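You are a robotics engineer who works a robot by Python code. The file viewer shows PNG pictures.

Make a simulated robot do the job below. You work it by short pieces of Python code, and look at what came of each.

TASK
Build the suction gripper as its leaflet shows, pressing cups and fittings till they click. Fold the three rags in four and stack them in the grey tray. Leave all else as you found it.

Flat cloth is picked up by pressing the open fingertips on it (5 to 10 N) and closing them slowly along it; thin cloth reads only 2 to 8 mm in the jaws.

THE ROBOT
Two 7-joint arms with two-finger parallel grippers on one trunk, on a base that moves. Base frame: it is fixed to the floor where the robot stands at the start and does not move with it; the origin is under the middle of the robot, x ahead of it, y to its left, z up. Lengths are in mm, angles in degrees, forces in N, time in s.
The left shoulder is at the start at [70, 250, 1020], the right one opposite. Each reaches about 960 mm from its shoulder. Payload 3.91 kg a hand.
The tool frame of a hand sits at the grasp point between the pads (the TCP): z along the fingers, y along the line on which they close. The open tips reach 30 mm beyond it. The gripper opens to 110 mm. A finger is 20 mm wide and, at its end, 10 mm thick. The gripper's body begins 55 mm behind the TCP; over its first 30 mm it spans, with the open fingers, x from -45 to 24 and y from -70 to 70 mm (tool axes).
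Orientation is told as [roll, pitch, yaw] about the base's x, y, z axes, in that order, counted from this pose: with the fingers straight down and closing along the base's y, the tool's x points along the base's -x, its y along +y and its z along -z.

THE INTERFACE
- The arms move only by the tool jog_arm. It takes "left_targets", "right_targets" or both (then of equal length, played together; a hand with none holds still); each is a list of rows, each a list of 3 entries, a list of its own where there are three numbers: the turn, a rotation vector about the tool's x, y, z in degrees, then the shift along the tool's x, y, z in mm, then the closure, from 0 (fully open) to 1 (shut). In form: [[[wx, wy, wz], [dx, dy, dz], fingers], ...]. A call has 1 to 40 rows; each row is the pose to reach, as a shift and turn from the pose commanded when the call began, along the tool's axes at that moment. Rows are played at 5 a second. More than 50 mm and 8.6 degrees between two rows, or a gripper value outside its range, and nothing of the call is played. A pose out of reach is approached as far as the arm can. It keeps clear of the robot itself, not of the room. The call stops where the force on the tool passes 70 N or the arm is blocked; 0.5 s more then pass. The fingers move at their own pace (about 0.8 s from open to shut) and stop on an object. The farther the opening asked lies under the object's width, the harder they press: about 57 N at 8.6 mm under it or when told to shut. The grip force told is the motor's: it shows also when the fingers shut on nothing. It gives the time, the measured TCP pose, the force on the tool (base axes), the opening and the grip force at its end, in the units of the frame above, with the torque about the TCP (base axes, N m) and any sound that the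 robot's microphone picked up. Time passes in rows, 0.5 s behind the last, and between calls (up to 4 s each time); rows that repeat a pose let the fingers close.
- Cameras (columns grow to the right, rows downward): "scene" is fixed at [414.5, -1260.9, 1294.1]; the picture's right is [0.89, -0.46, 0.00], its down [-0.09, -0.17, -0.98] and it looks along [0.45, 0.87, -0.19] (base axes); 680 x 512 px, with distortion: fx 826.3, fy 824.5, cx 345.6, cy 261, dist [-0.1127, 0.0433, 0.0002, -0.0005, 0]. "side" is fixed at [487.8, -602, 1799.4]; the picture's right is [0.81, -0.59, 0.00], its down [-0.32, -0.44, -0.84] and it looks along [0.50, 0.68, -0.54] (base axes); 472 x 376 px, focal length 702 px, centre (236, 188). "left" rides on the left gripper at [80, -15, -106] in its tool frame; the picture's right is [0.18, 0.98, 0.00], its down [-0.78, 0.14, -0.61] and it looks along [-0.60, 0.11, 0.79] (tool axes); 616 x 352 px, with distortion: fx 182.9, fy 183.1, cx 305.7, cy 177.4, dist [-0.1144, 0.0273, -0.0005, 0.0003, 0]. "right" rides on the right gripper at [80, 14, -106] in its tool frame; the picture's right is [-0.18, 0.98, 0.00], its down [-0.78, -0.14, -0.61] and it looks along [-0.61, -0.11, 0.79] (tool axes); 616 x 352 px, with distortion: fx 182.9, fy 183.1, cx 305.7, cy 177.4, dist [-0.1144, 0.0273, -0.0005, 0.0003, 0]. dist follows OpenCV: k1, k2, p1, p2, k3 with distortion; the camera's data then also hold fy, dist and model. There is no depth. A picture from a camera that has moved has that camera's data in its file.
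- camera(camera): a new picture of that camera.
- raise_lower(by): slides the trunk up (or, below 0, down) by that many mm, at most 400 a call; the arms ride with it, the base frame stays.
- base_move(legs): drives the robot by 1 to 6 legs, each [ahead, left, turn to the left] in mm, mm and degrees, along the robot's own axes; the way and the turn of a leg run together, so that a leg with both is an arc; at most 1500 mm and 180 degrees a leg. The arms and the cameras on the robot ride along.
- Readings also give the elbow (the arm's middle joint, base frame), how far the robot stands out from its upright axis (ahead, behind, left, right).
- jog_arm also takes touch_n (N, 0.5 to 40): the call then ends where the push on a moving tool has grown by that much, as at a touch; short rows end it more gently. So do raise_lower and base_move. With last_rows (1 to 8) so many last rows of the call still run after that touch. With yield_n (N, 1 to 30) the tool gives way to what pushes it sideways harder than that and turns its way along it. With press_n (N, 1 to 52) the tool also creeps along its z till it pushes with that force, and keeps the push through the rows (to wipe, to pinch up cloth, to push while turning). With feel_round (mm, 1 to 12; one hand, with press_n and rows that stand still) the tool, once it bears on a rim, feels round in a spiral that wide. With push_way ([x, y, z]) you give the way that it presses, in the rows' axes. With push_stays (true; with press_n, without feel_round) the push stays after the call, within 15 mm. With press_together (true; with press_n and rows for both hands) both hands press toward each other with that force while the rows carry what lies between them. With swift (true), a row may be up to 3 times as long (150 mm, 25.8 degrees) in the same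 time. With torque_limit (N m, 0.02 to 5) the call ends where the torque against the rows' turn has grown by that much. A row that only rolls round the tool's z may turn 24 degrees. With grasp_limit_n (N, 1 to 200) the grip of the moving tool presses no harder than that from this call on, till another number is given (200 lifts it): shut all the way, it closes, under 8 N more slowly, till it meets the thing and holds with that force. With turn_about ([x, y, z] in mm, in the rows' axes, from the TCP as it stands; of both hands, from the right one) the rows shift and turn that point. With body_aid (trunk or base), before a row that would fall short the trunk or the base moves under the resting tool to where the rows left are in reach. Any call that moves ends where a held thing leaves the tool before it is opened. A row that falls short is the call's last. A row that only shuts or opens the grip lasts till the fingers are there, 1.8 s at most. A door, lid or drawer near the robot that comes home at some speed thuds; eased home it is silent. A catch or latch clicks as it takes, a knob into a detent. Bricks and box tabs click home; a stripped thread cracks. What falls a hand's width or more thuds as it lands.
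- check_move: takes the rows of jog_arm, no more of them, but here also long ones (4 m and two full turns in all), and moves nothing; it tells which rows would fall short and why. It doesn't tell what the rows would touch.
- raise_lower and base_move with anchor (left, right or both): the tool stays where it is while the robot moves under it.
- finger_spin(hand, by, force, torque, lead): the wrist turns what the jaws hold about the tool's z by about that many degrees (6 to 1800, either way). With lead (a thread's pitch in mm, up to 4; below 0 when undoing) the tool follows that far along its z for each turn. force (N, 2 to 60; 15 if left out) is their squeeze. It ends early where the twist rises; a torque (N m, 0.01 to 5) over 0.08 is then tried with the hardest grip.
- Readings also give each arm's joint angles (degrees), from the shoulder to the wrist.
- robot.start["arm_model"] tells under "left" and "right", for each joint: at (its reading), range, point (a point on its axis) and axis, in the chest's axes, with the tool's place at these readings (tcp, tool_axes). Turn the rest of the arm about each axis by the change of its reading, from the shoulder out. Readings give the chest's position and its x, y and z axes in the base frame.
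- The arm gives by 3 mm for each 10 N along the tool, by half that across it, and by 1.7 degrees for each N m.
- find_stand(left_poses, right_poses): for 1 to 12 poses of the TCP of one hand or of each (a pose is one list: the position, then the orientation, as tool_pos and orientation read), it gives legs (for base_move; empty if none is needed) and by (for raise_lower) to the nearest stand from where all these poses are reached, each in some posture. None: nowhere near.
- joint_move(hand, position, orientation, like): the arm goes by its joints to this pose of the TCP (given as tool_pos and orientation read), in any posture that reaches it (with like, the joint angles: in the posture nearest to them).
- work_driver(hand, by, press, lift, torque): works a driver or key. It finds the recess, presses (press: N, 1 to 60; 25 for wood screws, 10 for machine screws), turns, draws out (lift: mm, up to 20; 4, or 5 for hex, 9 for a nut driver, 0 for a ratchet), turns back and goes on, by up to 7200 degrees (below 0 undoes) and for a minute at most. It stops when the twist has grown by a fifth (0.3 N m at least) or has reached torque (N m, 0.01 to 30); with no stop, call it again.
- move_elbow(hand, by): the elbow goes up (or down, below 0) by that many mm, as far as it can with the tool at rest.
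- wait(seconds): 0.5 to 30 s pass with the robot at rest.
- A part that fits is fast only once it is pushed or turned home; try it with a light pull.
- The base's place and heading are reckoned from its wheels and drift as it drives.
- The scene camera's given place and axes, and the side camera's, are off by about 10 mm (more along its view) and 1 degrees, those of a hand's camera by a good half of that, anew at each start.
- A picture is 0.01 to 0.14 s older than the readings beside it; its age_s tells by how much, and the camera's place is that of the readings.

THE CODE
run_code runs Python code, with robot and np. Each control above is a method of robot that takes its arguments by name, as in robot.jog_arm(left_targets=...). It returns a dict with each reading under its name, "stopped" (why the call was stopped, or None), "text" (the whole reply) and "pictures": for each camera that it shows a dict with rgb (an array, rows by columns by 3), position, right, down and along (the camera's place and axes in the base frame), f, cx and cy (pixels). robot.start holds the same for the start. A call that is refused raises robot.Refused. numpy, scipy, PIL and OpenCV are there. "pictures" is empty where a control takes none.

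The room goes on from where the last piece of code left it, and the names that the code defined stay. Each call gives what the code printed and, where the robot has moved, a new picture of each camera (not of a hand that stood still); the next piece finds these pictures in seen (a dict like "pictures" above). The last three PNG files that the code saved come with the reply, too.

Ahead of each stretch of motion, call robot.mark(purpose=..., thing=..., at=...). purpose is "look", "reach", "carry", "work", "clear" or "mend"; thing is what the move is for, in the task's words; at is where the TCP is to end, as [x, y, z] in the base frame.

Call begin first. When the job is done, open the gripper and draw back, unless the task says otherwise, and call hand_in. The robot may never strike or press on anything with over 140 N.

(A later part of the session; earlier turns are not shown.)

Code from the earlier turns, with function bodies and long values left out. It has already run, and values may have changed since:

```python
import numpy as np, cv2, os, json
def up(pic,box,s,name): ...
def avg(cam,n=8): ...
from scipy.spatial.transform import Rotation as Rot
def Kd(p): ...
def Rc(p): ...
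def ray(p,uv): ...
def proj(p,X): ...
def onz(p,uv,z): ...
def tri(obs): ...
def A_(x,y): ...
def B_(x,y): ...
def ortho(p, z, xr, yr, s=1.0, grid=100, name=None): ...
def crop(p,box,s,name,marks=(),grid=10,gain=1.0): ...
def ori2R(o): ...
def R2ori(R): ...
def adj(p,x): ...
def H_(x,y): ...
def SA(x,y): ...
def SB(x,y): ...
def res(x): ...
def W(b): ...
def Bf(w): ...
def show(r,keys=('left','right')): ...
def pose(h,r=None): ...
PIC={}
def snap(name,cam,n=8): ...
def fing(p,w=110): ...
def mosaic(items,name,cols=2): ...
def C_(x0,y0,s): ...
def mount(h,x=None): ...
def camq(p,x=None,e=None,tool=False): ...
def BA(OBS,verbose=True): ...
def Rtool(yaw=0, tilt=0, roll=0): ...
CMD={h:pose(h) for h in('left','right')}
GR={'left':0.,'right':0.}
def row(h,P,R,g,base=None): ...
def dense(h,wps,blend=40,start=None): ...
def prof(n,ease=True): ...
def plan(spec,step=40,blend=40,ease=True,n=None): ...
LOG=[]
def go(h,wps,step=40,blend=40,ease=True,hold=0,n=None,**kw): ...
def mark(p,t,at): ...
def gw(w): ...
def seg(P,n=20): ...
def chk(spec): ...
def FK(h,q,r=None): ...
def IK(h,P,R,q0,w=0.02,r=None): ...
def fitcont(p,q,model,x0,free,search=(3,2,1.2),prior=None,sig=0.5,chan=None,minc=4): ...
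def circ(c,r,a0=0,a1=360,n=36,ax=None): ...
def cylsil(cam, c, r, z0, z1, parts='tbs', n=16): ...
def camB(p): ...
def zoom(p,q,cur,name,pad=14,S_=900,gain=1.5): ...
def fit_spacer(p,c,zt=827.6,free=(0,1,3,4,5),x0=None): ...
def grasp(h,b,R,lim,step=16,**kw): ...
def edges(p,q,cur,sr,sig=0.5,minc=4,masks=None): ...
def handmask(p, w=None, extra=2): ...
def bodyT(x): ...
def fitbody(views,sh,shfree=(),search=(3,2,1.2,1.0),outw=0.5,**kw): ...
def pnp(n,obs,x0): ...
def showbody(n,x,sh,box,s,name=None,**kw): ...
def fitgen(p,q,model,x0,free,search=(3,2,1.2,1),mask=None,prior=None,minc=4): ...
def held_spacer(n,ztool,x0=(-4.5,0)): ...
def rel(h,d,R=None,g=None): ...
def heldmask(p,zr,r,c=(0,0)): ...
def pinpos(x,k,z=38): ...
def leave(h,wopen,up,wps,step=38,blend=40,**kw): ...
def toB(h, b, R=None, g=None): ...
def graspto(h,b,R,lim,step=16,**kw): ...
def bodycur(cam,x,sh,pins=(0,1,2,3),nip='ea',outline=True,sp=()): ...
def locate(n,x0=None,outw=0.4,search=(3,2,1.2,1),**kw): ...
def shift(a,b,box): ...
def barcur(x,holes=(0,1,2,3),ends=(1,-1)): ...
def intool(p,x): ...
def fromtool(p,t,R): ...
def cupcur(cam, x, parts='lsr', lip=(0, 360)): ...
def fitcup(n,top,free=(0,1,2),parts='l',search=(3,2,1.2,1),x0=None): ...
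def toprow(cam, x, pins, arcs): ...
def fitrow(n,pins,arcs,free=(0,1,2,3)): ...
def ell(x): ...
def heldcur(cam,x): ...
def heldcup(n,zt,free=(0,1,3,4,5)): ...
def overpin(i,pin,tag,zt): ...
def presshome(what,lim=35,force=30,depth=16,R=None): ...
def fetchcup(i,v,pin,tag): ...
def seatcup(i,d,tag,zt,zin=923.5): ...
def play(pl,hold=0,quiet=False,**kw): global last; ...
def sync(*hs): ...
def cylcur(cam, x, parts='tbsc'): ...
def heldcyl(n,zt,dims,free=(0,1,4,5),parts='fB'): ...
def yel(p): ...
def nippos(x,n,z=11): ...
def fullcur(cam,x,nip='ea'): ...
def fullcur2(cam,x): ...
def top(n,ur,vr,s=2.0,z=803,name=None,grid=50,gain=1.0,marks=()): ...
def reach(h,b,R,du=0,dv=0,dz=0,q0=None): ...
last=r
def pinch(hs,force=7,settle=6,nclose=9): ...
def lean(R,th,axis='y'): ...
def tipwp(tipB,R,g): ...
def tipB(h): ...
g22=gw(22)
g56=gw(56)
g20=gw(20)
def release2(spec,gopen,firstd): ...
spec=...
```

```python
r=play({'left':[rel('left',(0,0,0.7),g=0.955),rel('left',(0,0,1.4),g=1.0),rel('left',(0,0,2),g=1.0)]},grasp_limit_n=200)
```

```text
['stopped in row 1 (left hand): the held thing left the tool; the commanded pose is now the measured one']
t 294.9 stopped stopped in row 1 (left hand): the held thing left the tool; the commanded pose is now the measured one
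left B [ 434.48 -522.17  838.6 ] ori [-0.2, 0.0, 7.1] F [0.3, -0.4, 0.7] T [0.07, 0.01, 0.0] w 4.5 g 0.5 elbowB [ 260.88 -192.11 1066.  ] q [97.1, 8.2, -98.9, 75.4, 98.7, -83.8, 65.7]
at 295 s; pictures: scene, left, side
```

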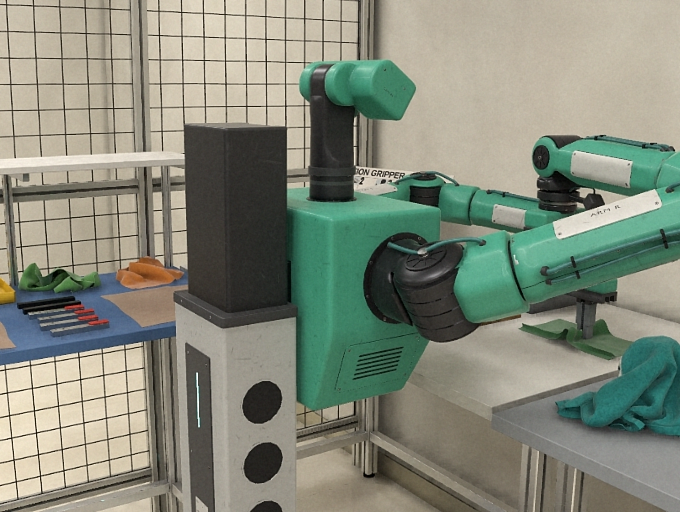

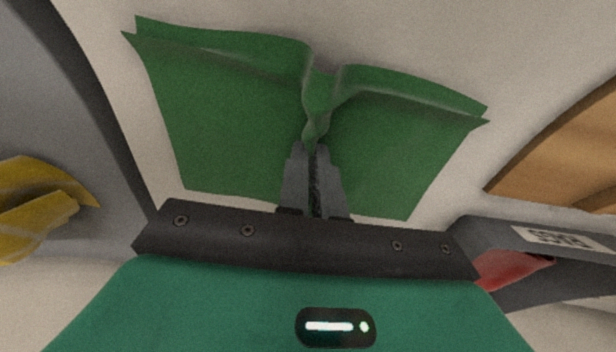

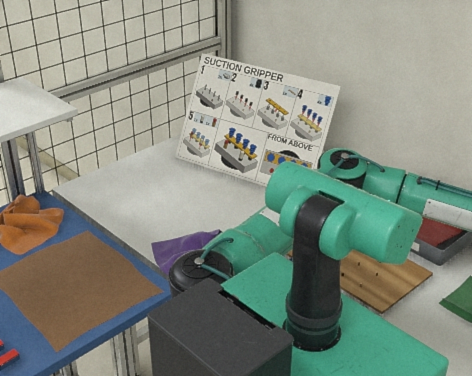

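```python
sync('left')
r=play({'left':[rel('left',(0,0,0),g=1.0)]*2})
snap('l43','left',4);snap('s43','scene',4)
mosaic([crop(PIC['l43'],(200,20,420,220),4,None,grid=50,gain=1.3),crop(PIC['s43'],(500,280,660,380),6,None,grid=50)],'d.png',2)
```

```text
t 295.6 stopped None
left B [ 435.03 -521.84  838.5 ] ori [-0.1, 0.0, 7.0] F [-0.2, -0.7, 2.2] T [0.07, 0.02, 0.0] w 3.1 g 56.6 elbowB [ 262.27 -192.29 1066.  ] q [97.0, 8.2, -99.0, 75.2, 98.7, -83.9, 65.6]
at 296 s; pictures: scene, side, d.png
```

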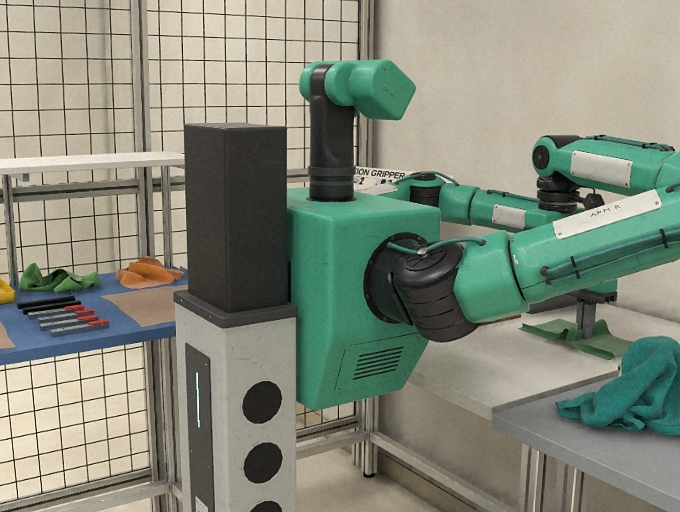

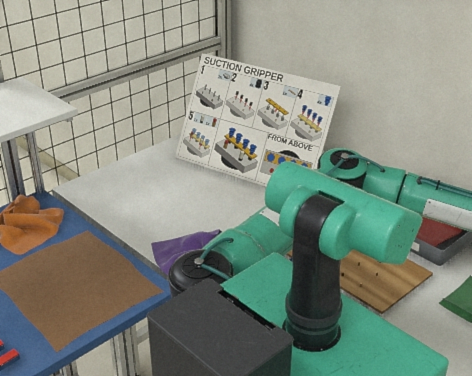

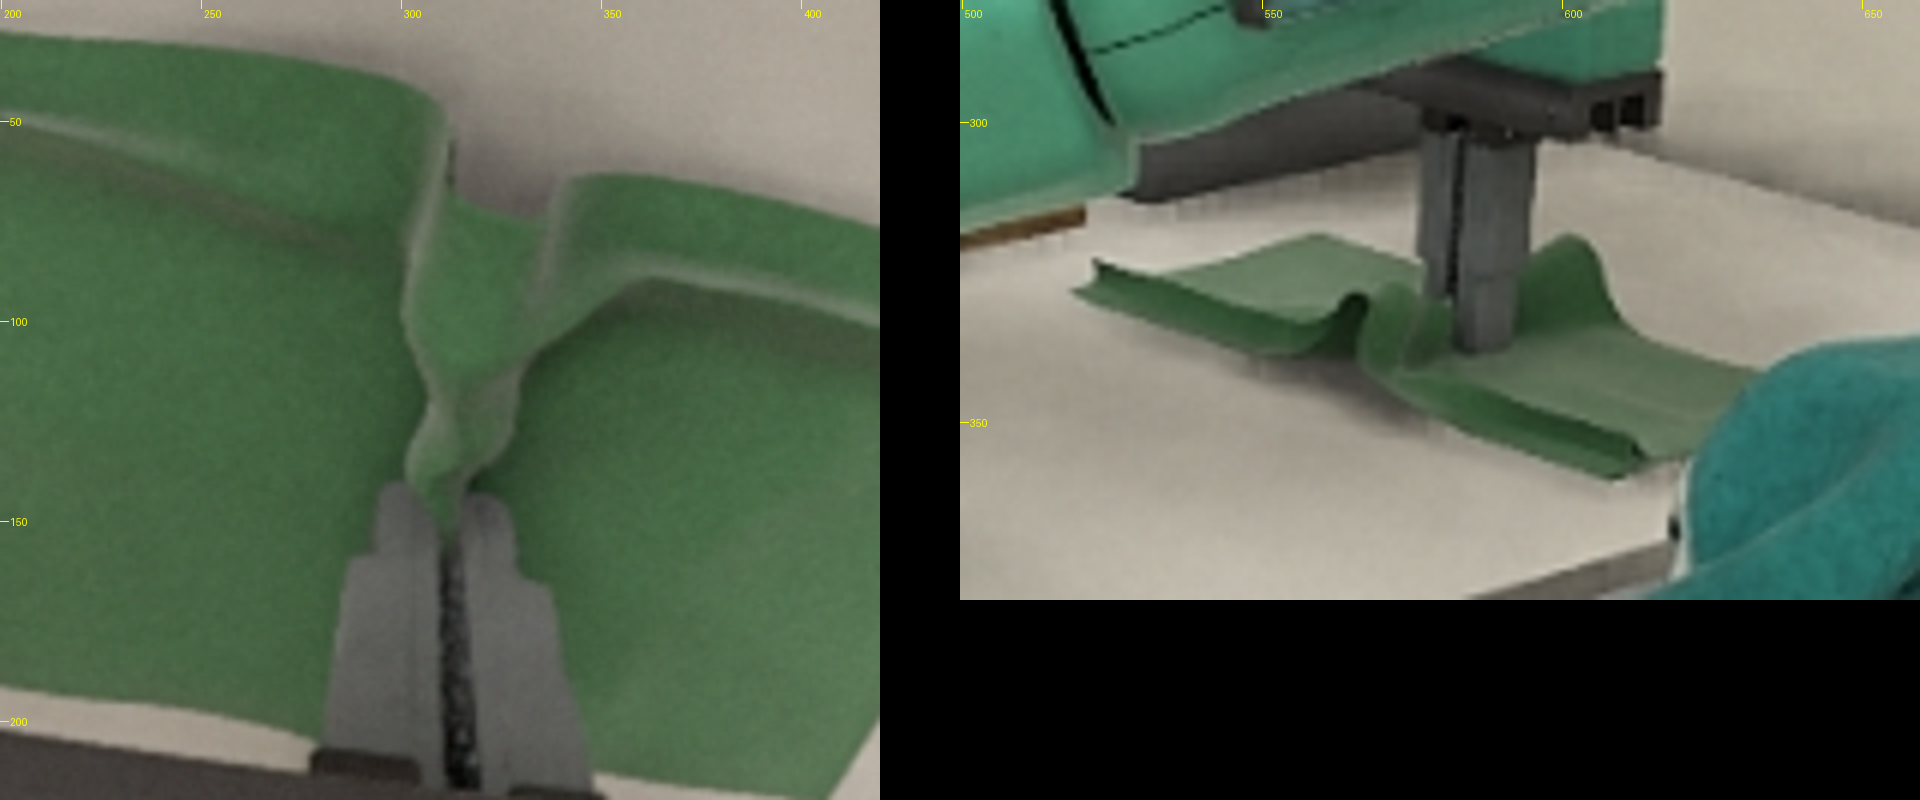

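```python
R0=Rtool(0)
spec={'left':[rel('left',(0,0,140)),tipwp((500,-455,968),R0,1.0),tipwp((578,-390,962),R0,1.0)]}
chk(spec)
mark('carry','green rag',W([578,-170,855]))
r=play(plan(spec,step=26,blend=40))
snap('l44','left',4);snap('d44','side',4);snap('s44','scene',4);snap('r44','right',4)
mosaic([top('l44',(440,720),(-420,-90),2.8,815,gain=1.5),crop(PIC['l44'],(240,20,400,200),4.4,None,grid=50,gain=1.3)],'a.png',2)
mosaic([crop(PIC['s44'],(520,220,660,340),6,None,grid=50,gain=1.3),crop(PIC['r44'],(60,120,260,300),4,None,grid=50,gain=1.3)],'b.png',2)
```

```text
every row is in reach
t 299.0 stopped None
left B [ 578.54 -388.78  991.3 ] ori [-0.3, 0.0, 7.0] F [0.2, -0.4, -0.1] T [0.06, 0.03, -0.01] w 2.8 g 56.5 elbowB [ 253.37 -212.43 1118.  ] q [104.2, 5.4, -93.5, 37.0, 100.4, -99.6, 31.6]
at 299 s; pictures: scene, left, side, a.png, b.png
```

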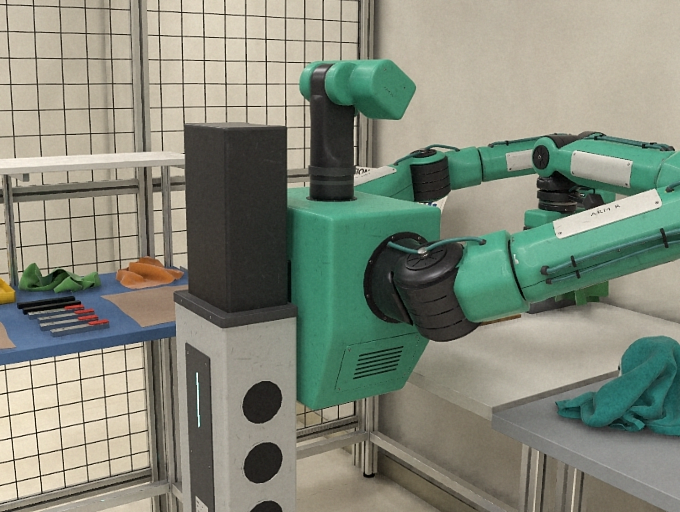

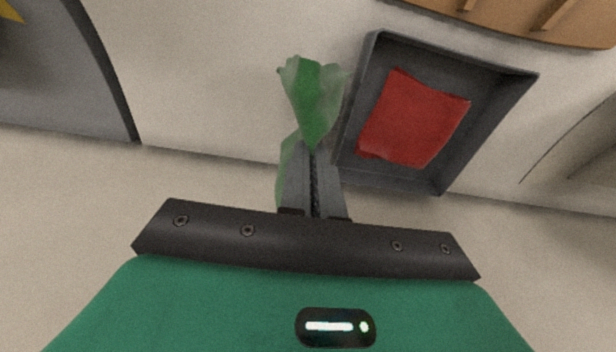

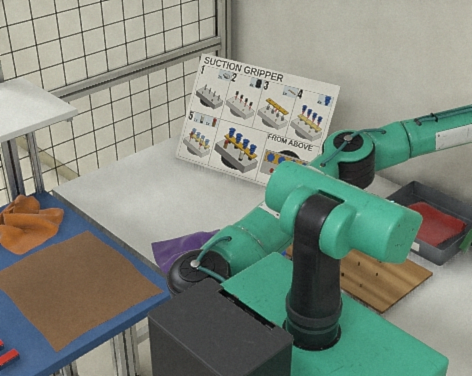

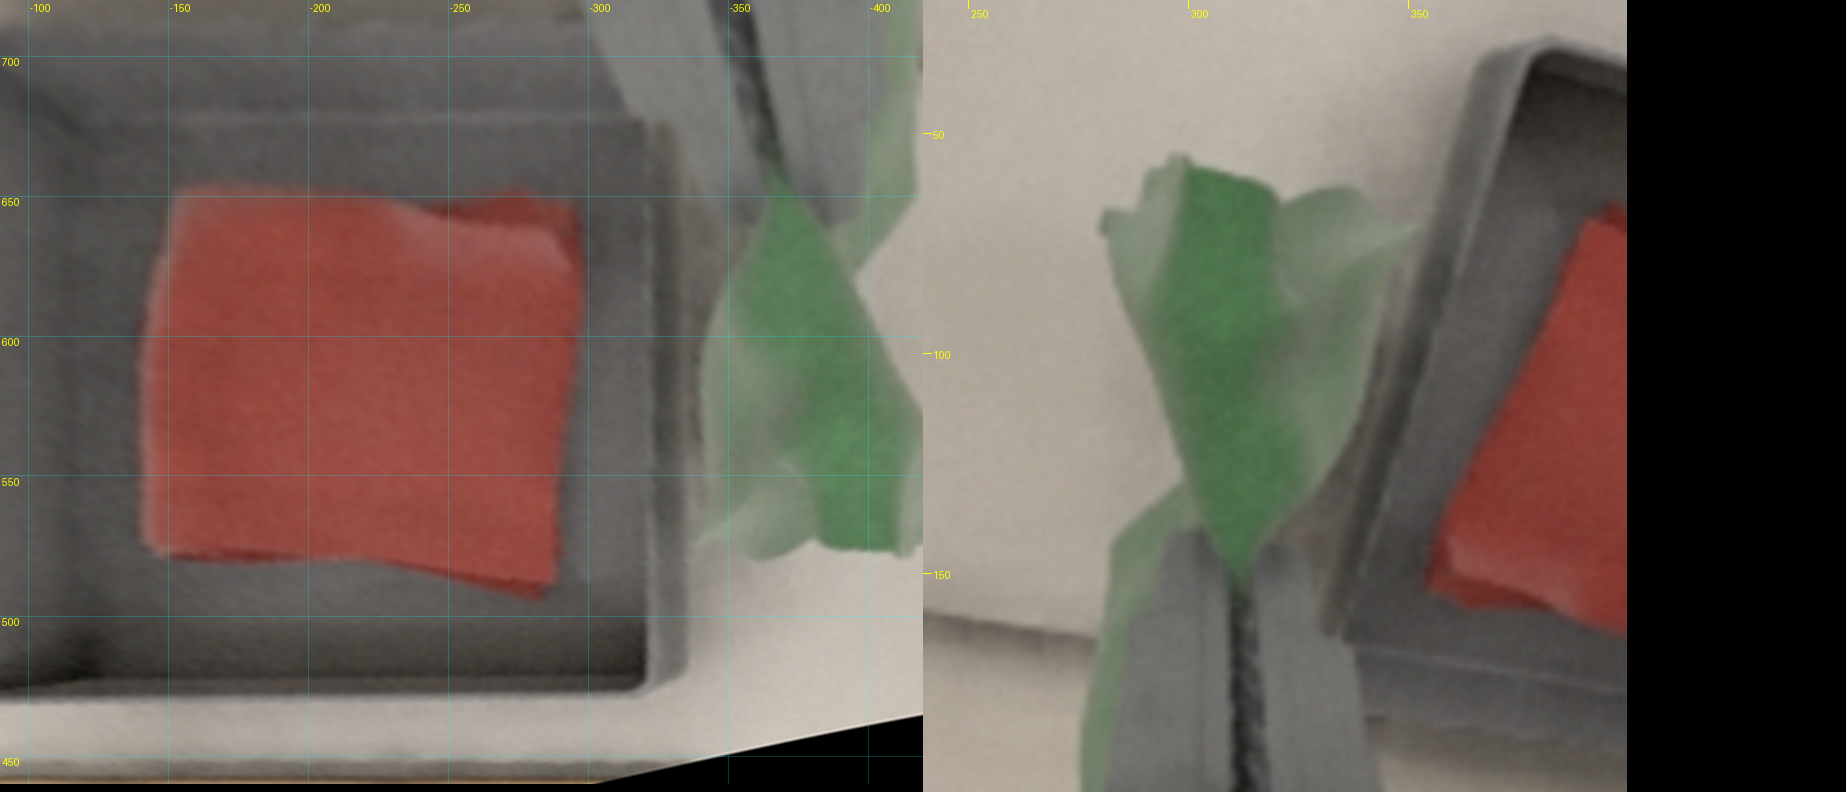

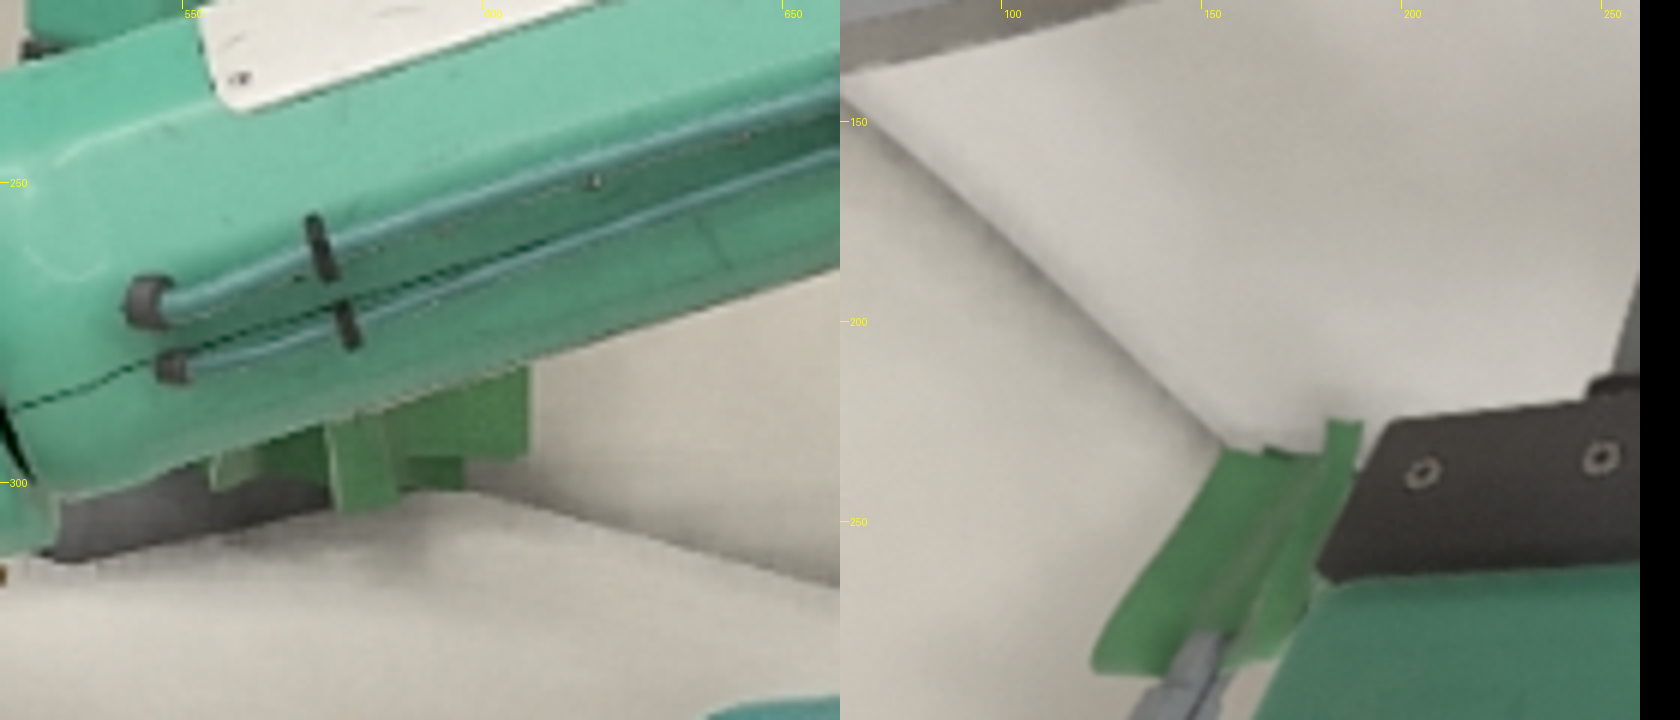

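```python
R0=Rtool(0)
spec={'left':[tipwp((581,-362,936),lean(R0,-3,'x'),1.0),tipwp((582,-305,922),lean(R0,-10,'x'),1.0),tipwp((583,-238,903),lean(R0,-18,'x'),1.0),tipwp((583,-181,839),lean(R0,-30,'x'),1.0)]}
chk(spec)
mark('carry','green rag',spec['left'][-1][0])
pl=plan(spec,step=20,blend=20); print(len(pl['left']))
r=play(pl)
snap('l45','left',4);snap('d45','side',4)
mosaic([crop(PIC['l45'],(150,0,400,240),4,None,grid=50,gain=1.5),crop(PIC['d45'],(382,170,472,270),9,None,grid=50,gain=1.3)],'c.png',2)
```

```text
every row is in reach
15
t 303.4 stopped None
left B [ 584.44 -164.14  863.3 ] ori [-30.2, 0.0, 7.1] F [-0.4, -0.4, -0.2] T [0.08, -0.03, 0.04] w 3.1 g 57.1 elbowB [ 211.69  -30.98 1015.1 ] q [89.0, 32.7, -84.3, 42.2, 115.4, -87.7, 9.0]
at 303 s; pictures: scene, left, side, c.png
```

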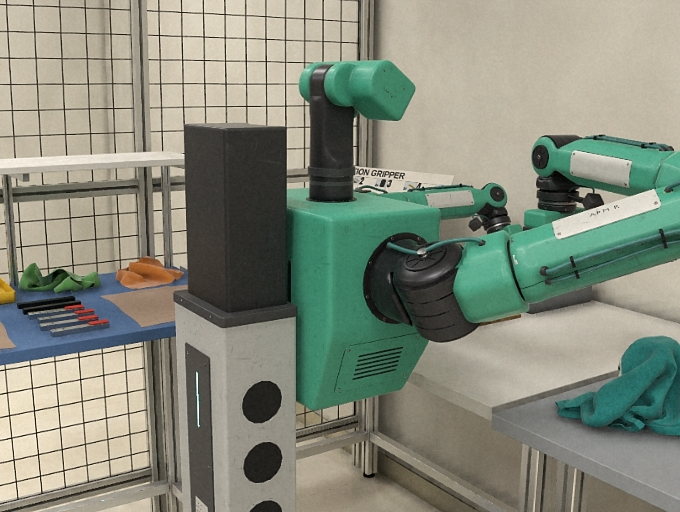

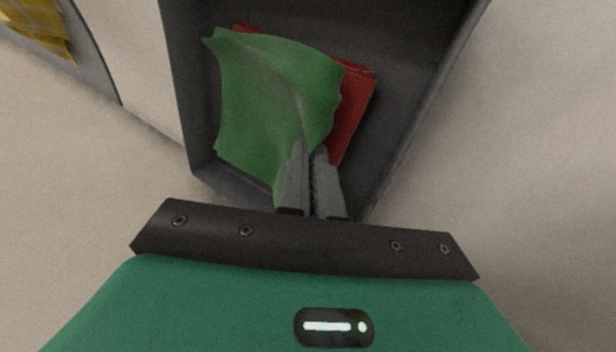

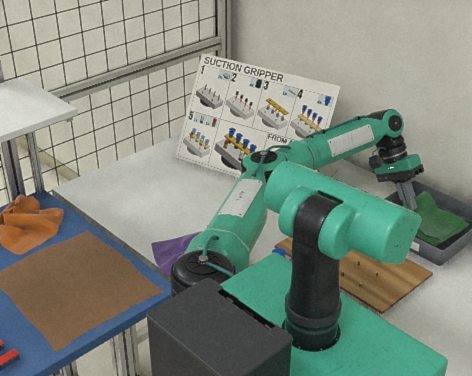

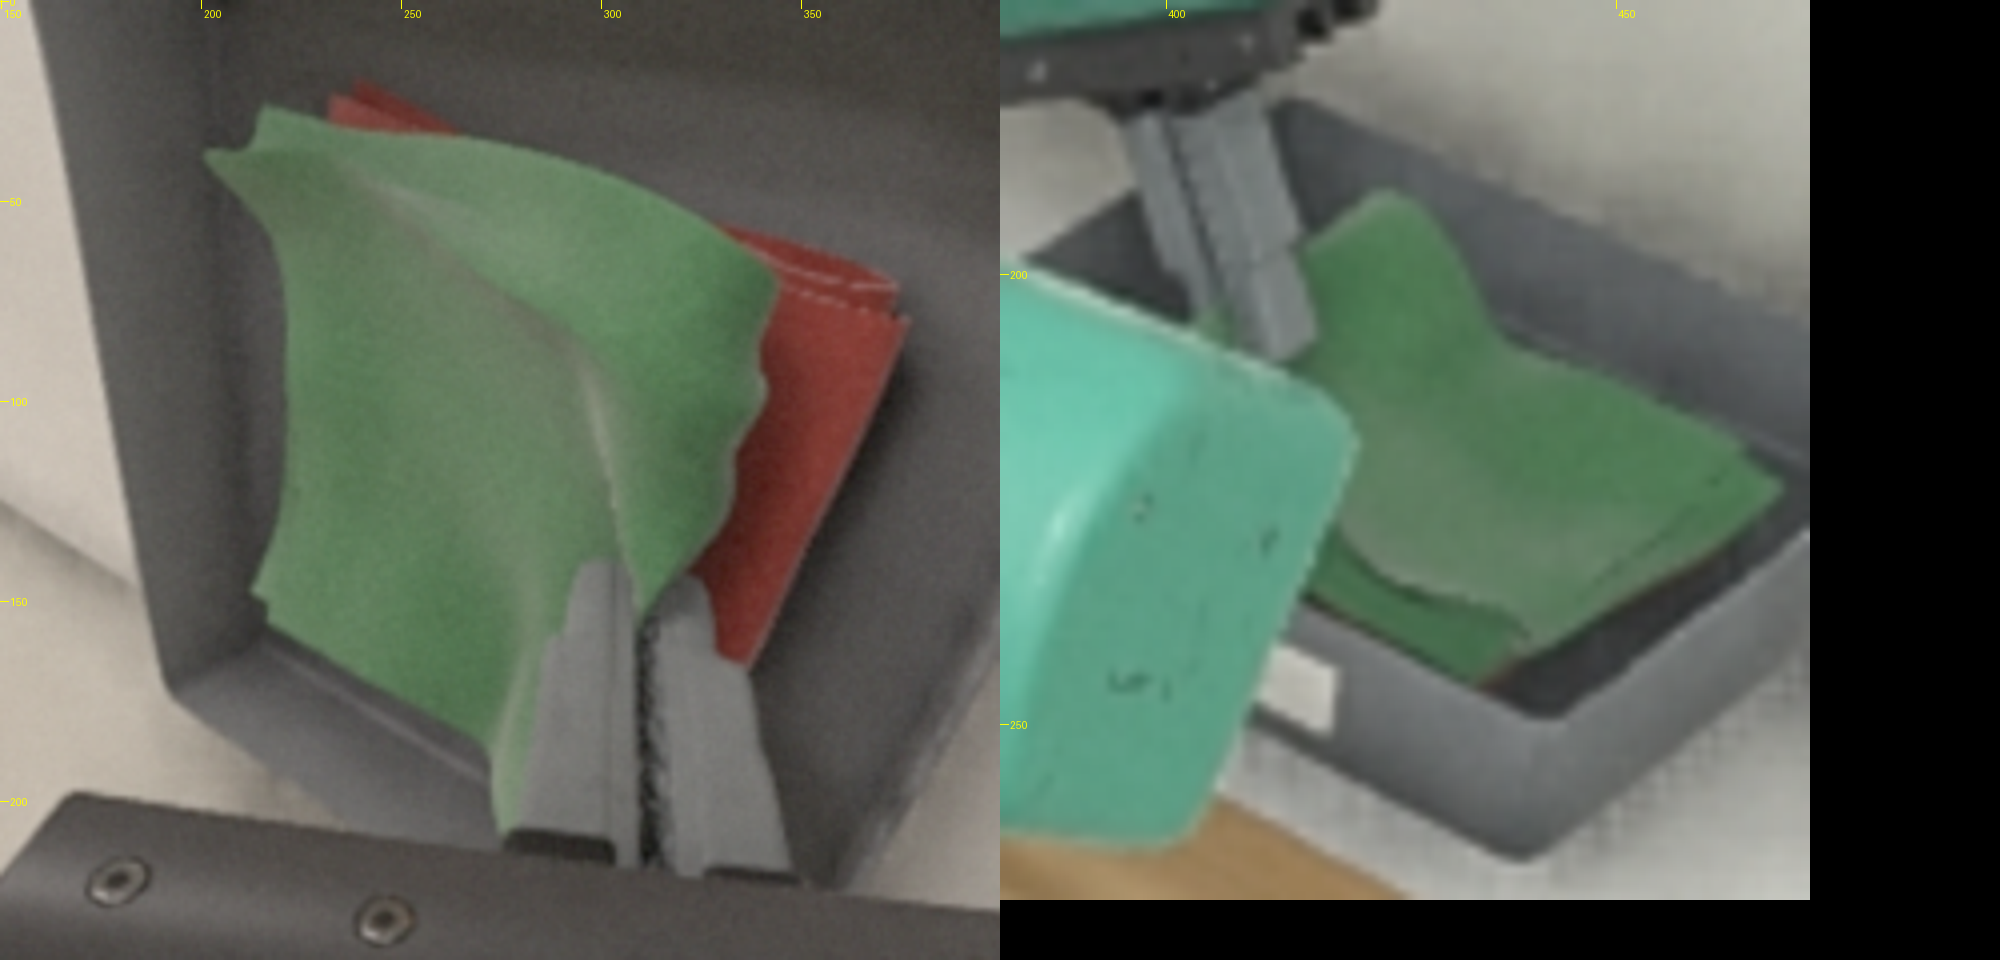

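```python
mosaic([top('l45',(460,700),(-360,-100),3.5,822,gain=1.6),top('d45',(460,700),(-360,-100),3.5,818,gain=1.3)],'a.png',2)
```

```text
at 303 s; pictures: a.png
```

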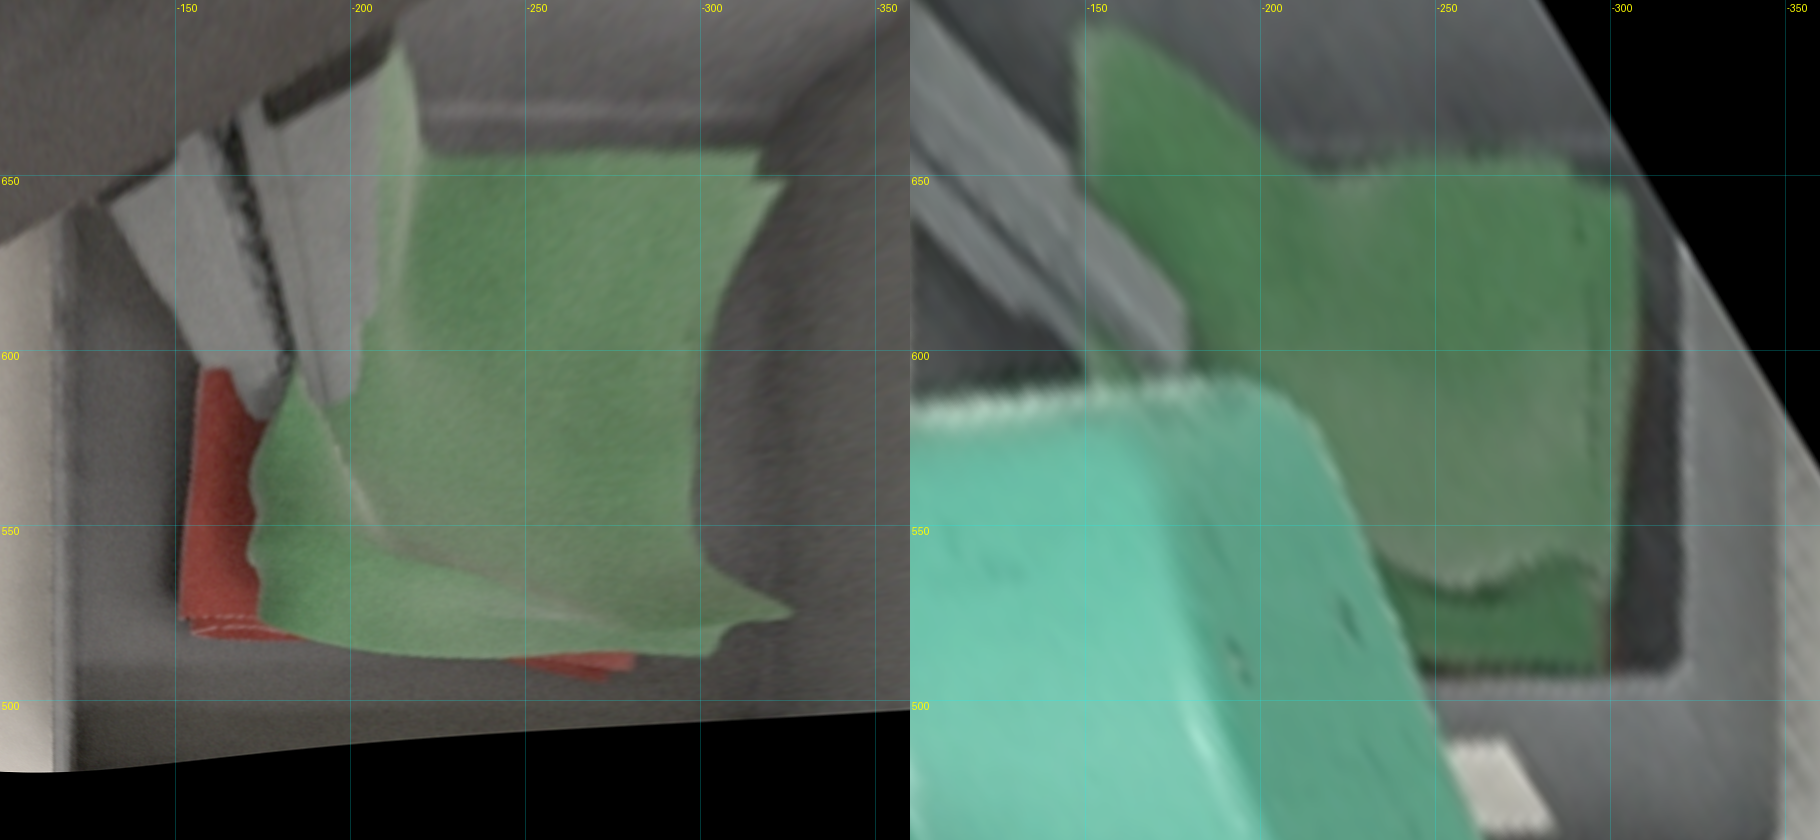

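```python
print([ (j['range']) for j in robot.start['arm_model']['right']['joints']] if 'joints' in robot.start['arm_model']['right'] else robot.start['arm_model']['right'])
C0=Bf([*last['robot x, y, heading'][:2],0]); print(C0)
def rotB(b,th): 
    b=np.array(b,float); return C0+Rot.from_euler('z',th,degrees=True).as_matrix()@(b-C0)
TH=33
for nm,h,b,y in (('hover','left',(69,146,975),-110),('hover','right',(80,-48,985),108),('pinch','left',(69,142,834),-110),('pinch','right',(80,-44,830),108),('up','left',(200,180,1170),-90),('up','right',(200,-58,1165),90),('up2','left',(170,180,1170),-90),('up2','right',(170,-58,1165),90)):
    bb=rotB(b,-TH); q,e,el=reach(h,bb,Rtool(y-TH)); print(nm,h,np.round(bb),q,e,'elbow after turn',np.round(rotB(el,TH)))
mosaic([crop(PIC['s21'],(510,130,620,260),7,None,grid=20,gain=1.5),crop(PIC['s25'],(480,125,580,240),7,None,grid=20,gain=1.5)],'b.png',2)
```

```text
{'at': [97.62, 20.02, -84.79, 104.77, 98.89, -95.56, 85.69], 'range': [[-66.0, 170.0], [-23.0, 147.0], [-147.0, 147.0], [2.0, 144.0], [-164.0, 164.0], [-115.0, 115.0], [-172.0, 172.0]], 'point': [[66.3, -175.9, 0.3], [66.3, -251.5, 0.2], [178.0, -292.6, 15.5], [445.2, -369.8, 53.9], [474.0, -254.2, 69.0], [493.5, -4.6, 94.3], [493.8, -4.5, 39.3]], 'axis': [[0.0, -1.0, -0.0014], [0.1361, 0.0014, -0.9907], [0.9308, -0.3426, 0.1274], [-0.1663, -0.0867, 0.9823], [0.0775, 0.9919, 0.1007], [0.9969, -0.0784, 0.0045], [0.0048, 0.0034, -1.0]], 'slides': [False, False, False, False, False, False, False], 'tcp': [494.4, -4.0, -95.7], 'tool_axes': [[-1.0, 0.0031, -0.0048], [0.0031, 1.0, 0.0034], [0.0048, 0.0034, -1.0]]}
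[-200.76 -482.54    0.  ]
hover left [ 368. -102.  975.] [ 105.   60.  -88.   97.   99. -104. -105.] 0.0 elbow after turn [-290.  159. 1075.]
hover right [ 271. -271.  985.] [104. -11. -81.  76. 102. -99.  14.] 0.0 elbow after turn [ 256. -368. 1113.]
pinch left [ 366. -106.  834.] [  96.   62.  -98.  102.   93.  -87. -104.] 0.0 elbow after turn [-301.  163. 1040.]
pinch right [ 274. -268.  830.] [ 91. -11. -91.  80.  91. -89.  16.] 0.0 elbow after turn [ 269. -363. 1027.]
up left [ 496. -145. 1170.] [ 122.   29.  -98.   47.  106. -114. -104.] 0.0 elbow after turn [-122.   80. 1205.]
up right [ 367. -345. 1165.] [ 118.  -10.  -77.   50.  107. -113.    9.] 0.0 elbow after turn [ 235. -394. 1204.]
up2 left [ 471. -129. 1170.] [ 123.   34.  -99.   55.  107. -114. -101.] 0.0 elbow after turn [-156.   96. 1204.]
up2 right [ 341. -328. 1165.] [ 118.  -10.  -76.   53.  108. -113.   14.] 0.0 elbow after turn [ 231. -391. 1206.]
at 303 s; pictures: b.png
```

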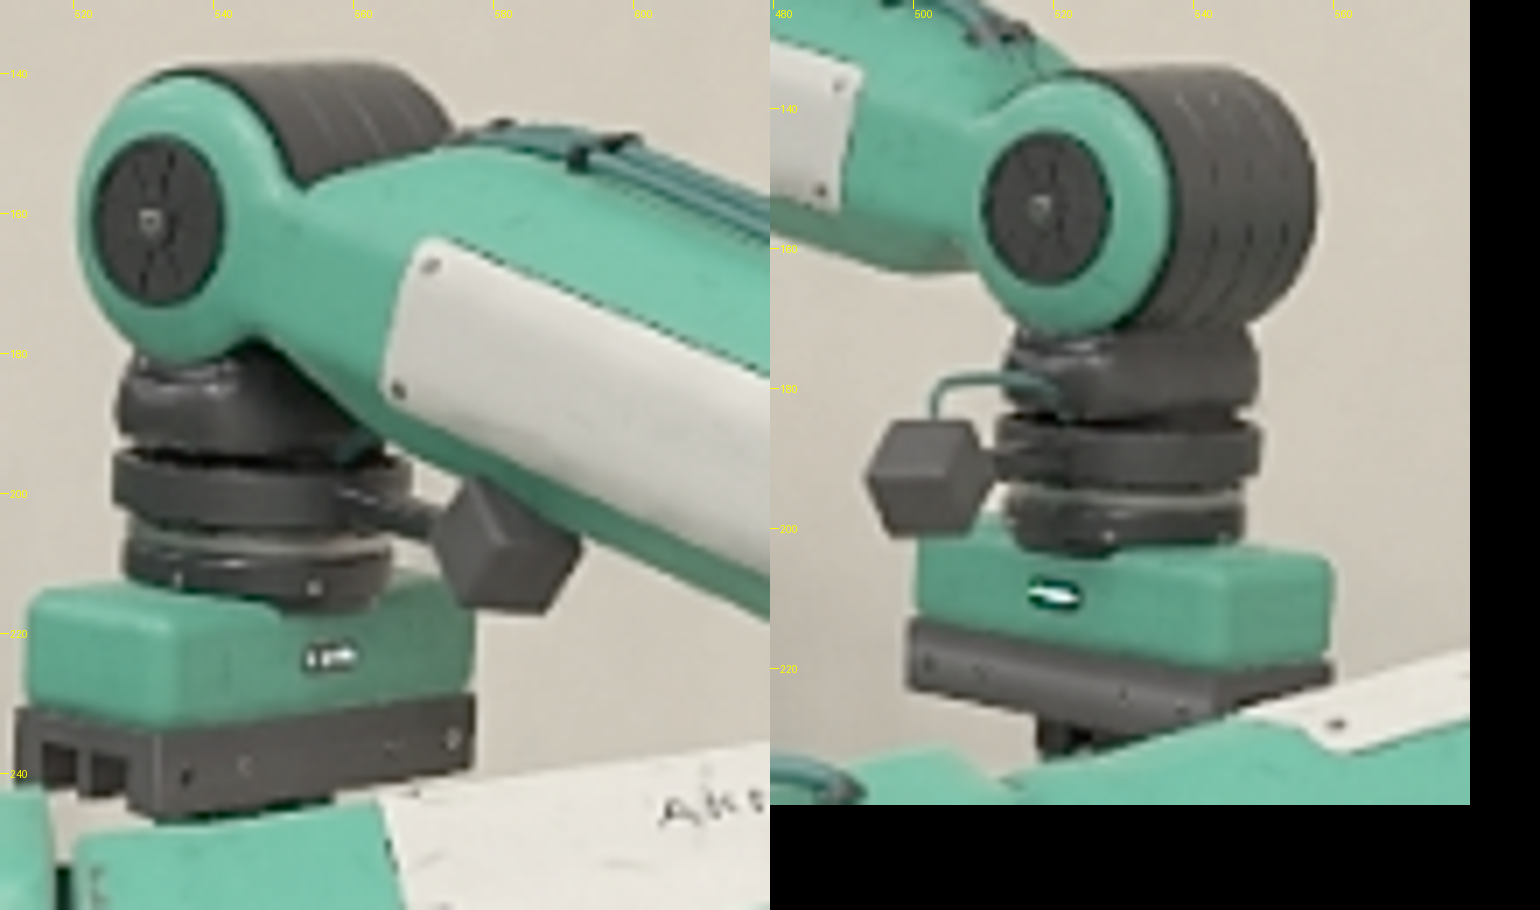

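```python
g40=gw(40)
L=rotB((69,146,980),-TH); Rr=rotB((80,-48,985),-TH)
wl=[rel('left',(0,22,14),g=g20),rel('left',(0,36,70),g=g20),(W([500,-125,975]),lean(Rtool(-55),-8,'x'),gw(30)),(W(L),Rtool(-110-TH),g40)]
wr=[(W(Rr),Rtool(108-TH),g40)]
chk({'left':wl}); 
nudge=rel('left',(0,7,0),g=1.0); first=rel('left',(0,8,2),g=g20)
sv=dict(CMD); CMD['left']=first[:2]; GR['left']=g20
p1=plan({'left':wl[:2]},n=4,ease=False,blend=10)['left']
CMD['left']=p1[-1][:2]
p2=plan({'left':wl[2:],'right':wr},step=42,blend=50); CMD.update(sv)
hold=(*CMD['right'],GR['right'])
pl={'left':[nudge,first,first]+p1+p2['left'],'right':[hold]*7+p2['right']}
print(len(pl['left'])); c=chk(pl)
print(min(np.linalg.norm(a[0]-b[0]) for a,b in zip(pl['left'],pl['right'])))
```

```text
every row is in reach
29
every row is in reach
194.3759244351007
at 303 s; pictures: scene, side
```

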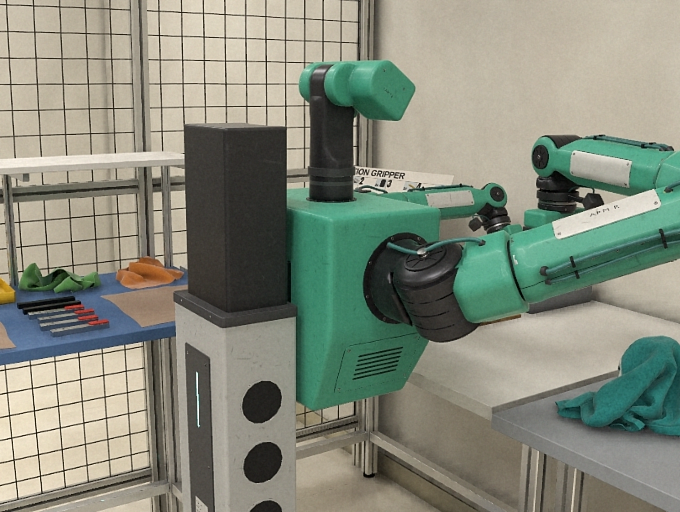

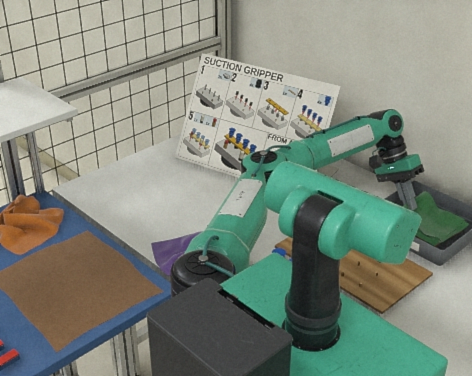

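```python
GR['left']=1.0
mark('clear','green rag',L if False else W(L))
k=10
r=play({h:v[:k] for h,v in pl.items()})
rest={h:v[k:] for h,v in pl.items()}
snap('l46','left',6);snap('d46','side',6)
mosaic([crop(PIC['l46'],(130,0,400,240),4,None,grid=50,gain=1.5),crop(PIC['d46'],(382,170,472,270),9,None,grid=50,gain=1.3)],'c.png',2)
```

```text
t 306.5 stopped None
left B [ 559.6  -128.55  944.6 ] ori [-23.6, -4.6, -8.1] F [0.0, -0.1, 0.0] T [0.0, 0.01, -0.01] w 23.0 g 0.0 elbowB [ 198.14  -12.94 1060.  ] q [96.8, 35.8, -85.7, 45.3, 112.2, -96.9, -3.4]
right B [ 199.04 -607.44  993.2 ] ori [0.3, 0.3, 95.7] F [-0.4, 0.1, -0.4] T [-0.02, -0.05, -0.01] w 40.6 g 0.2 elbowB [ 145.98 -973.98 1174.  ] q [119.5, 40.3, -92.8, 125.7, 117.8, -90.5, -3.3]
at 307 s; pictures: scene, right, left, side
```

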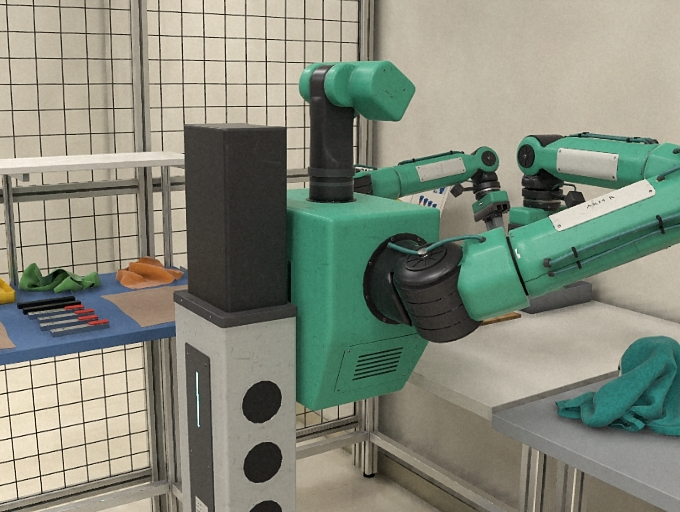

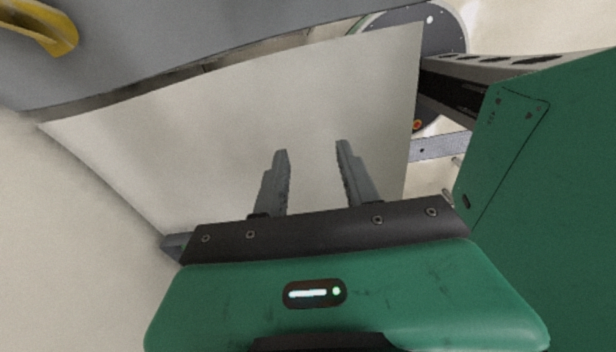

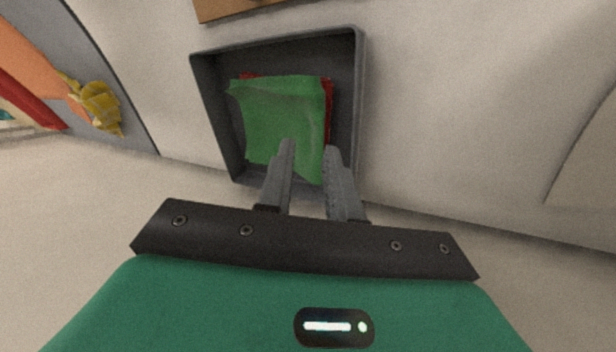

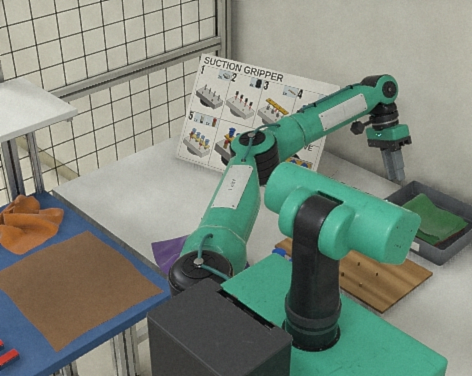

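```python
mosaic([crop(PIC['l46'],(200,40,370,210),5.5,None,grid=50,gain=1.5),crop(PIC['d46'],(382,170,472,270),9,None,grid=50,gain=1.3)],'e.png',2)
mosaic([top('l46',(460,700),(-360,-100),3.5,828,gain=1.6),top('d46',(460,700),(-360,-100),3.5,822,gain=1.3)],'f.png',2)
```

```text
at 307 s; pictures: e.png, f.png
```

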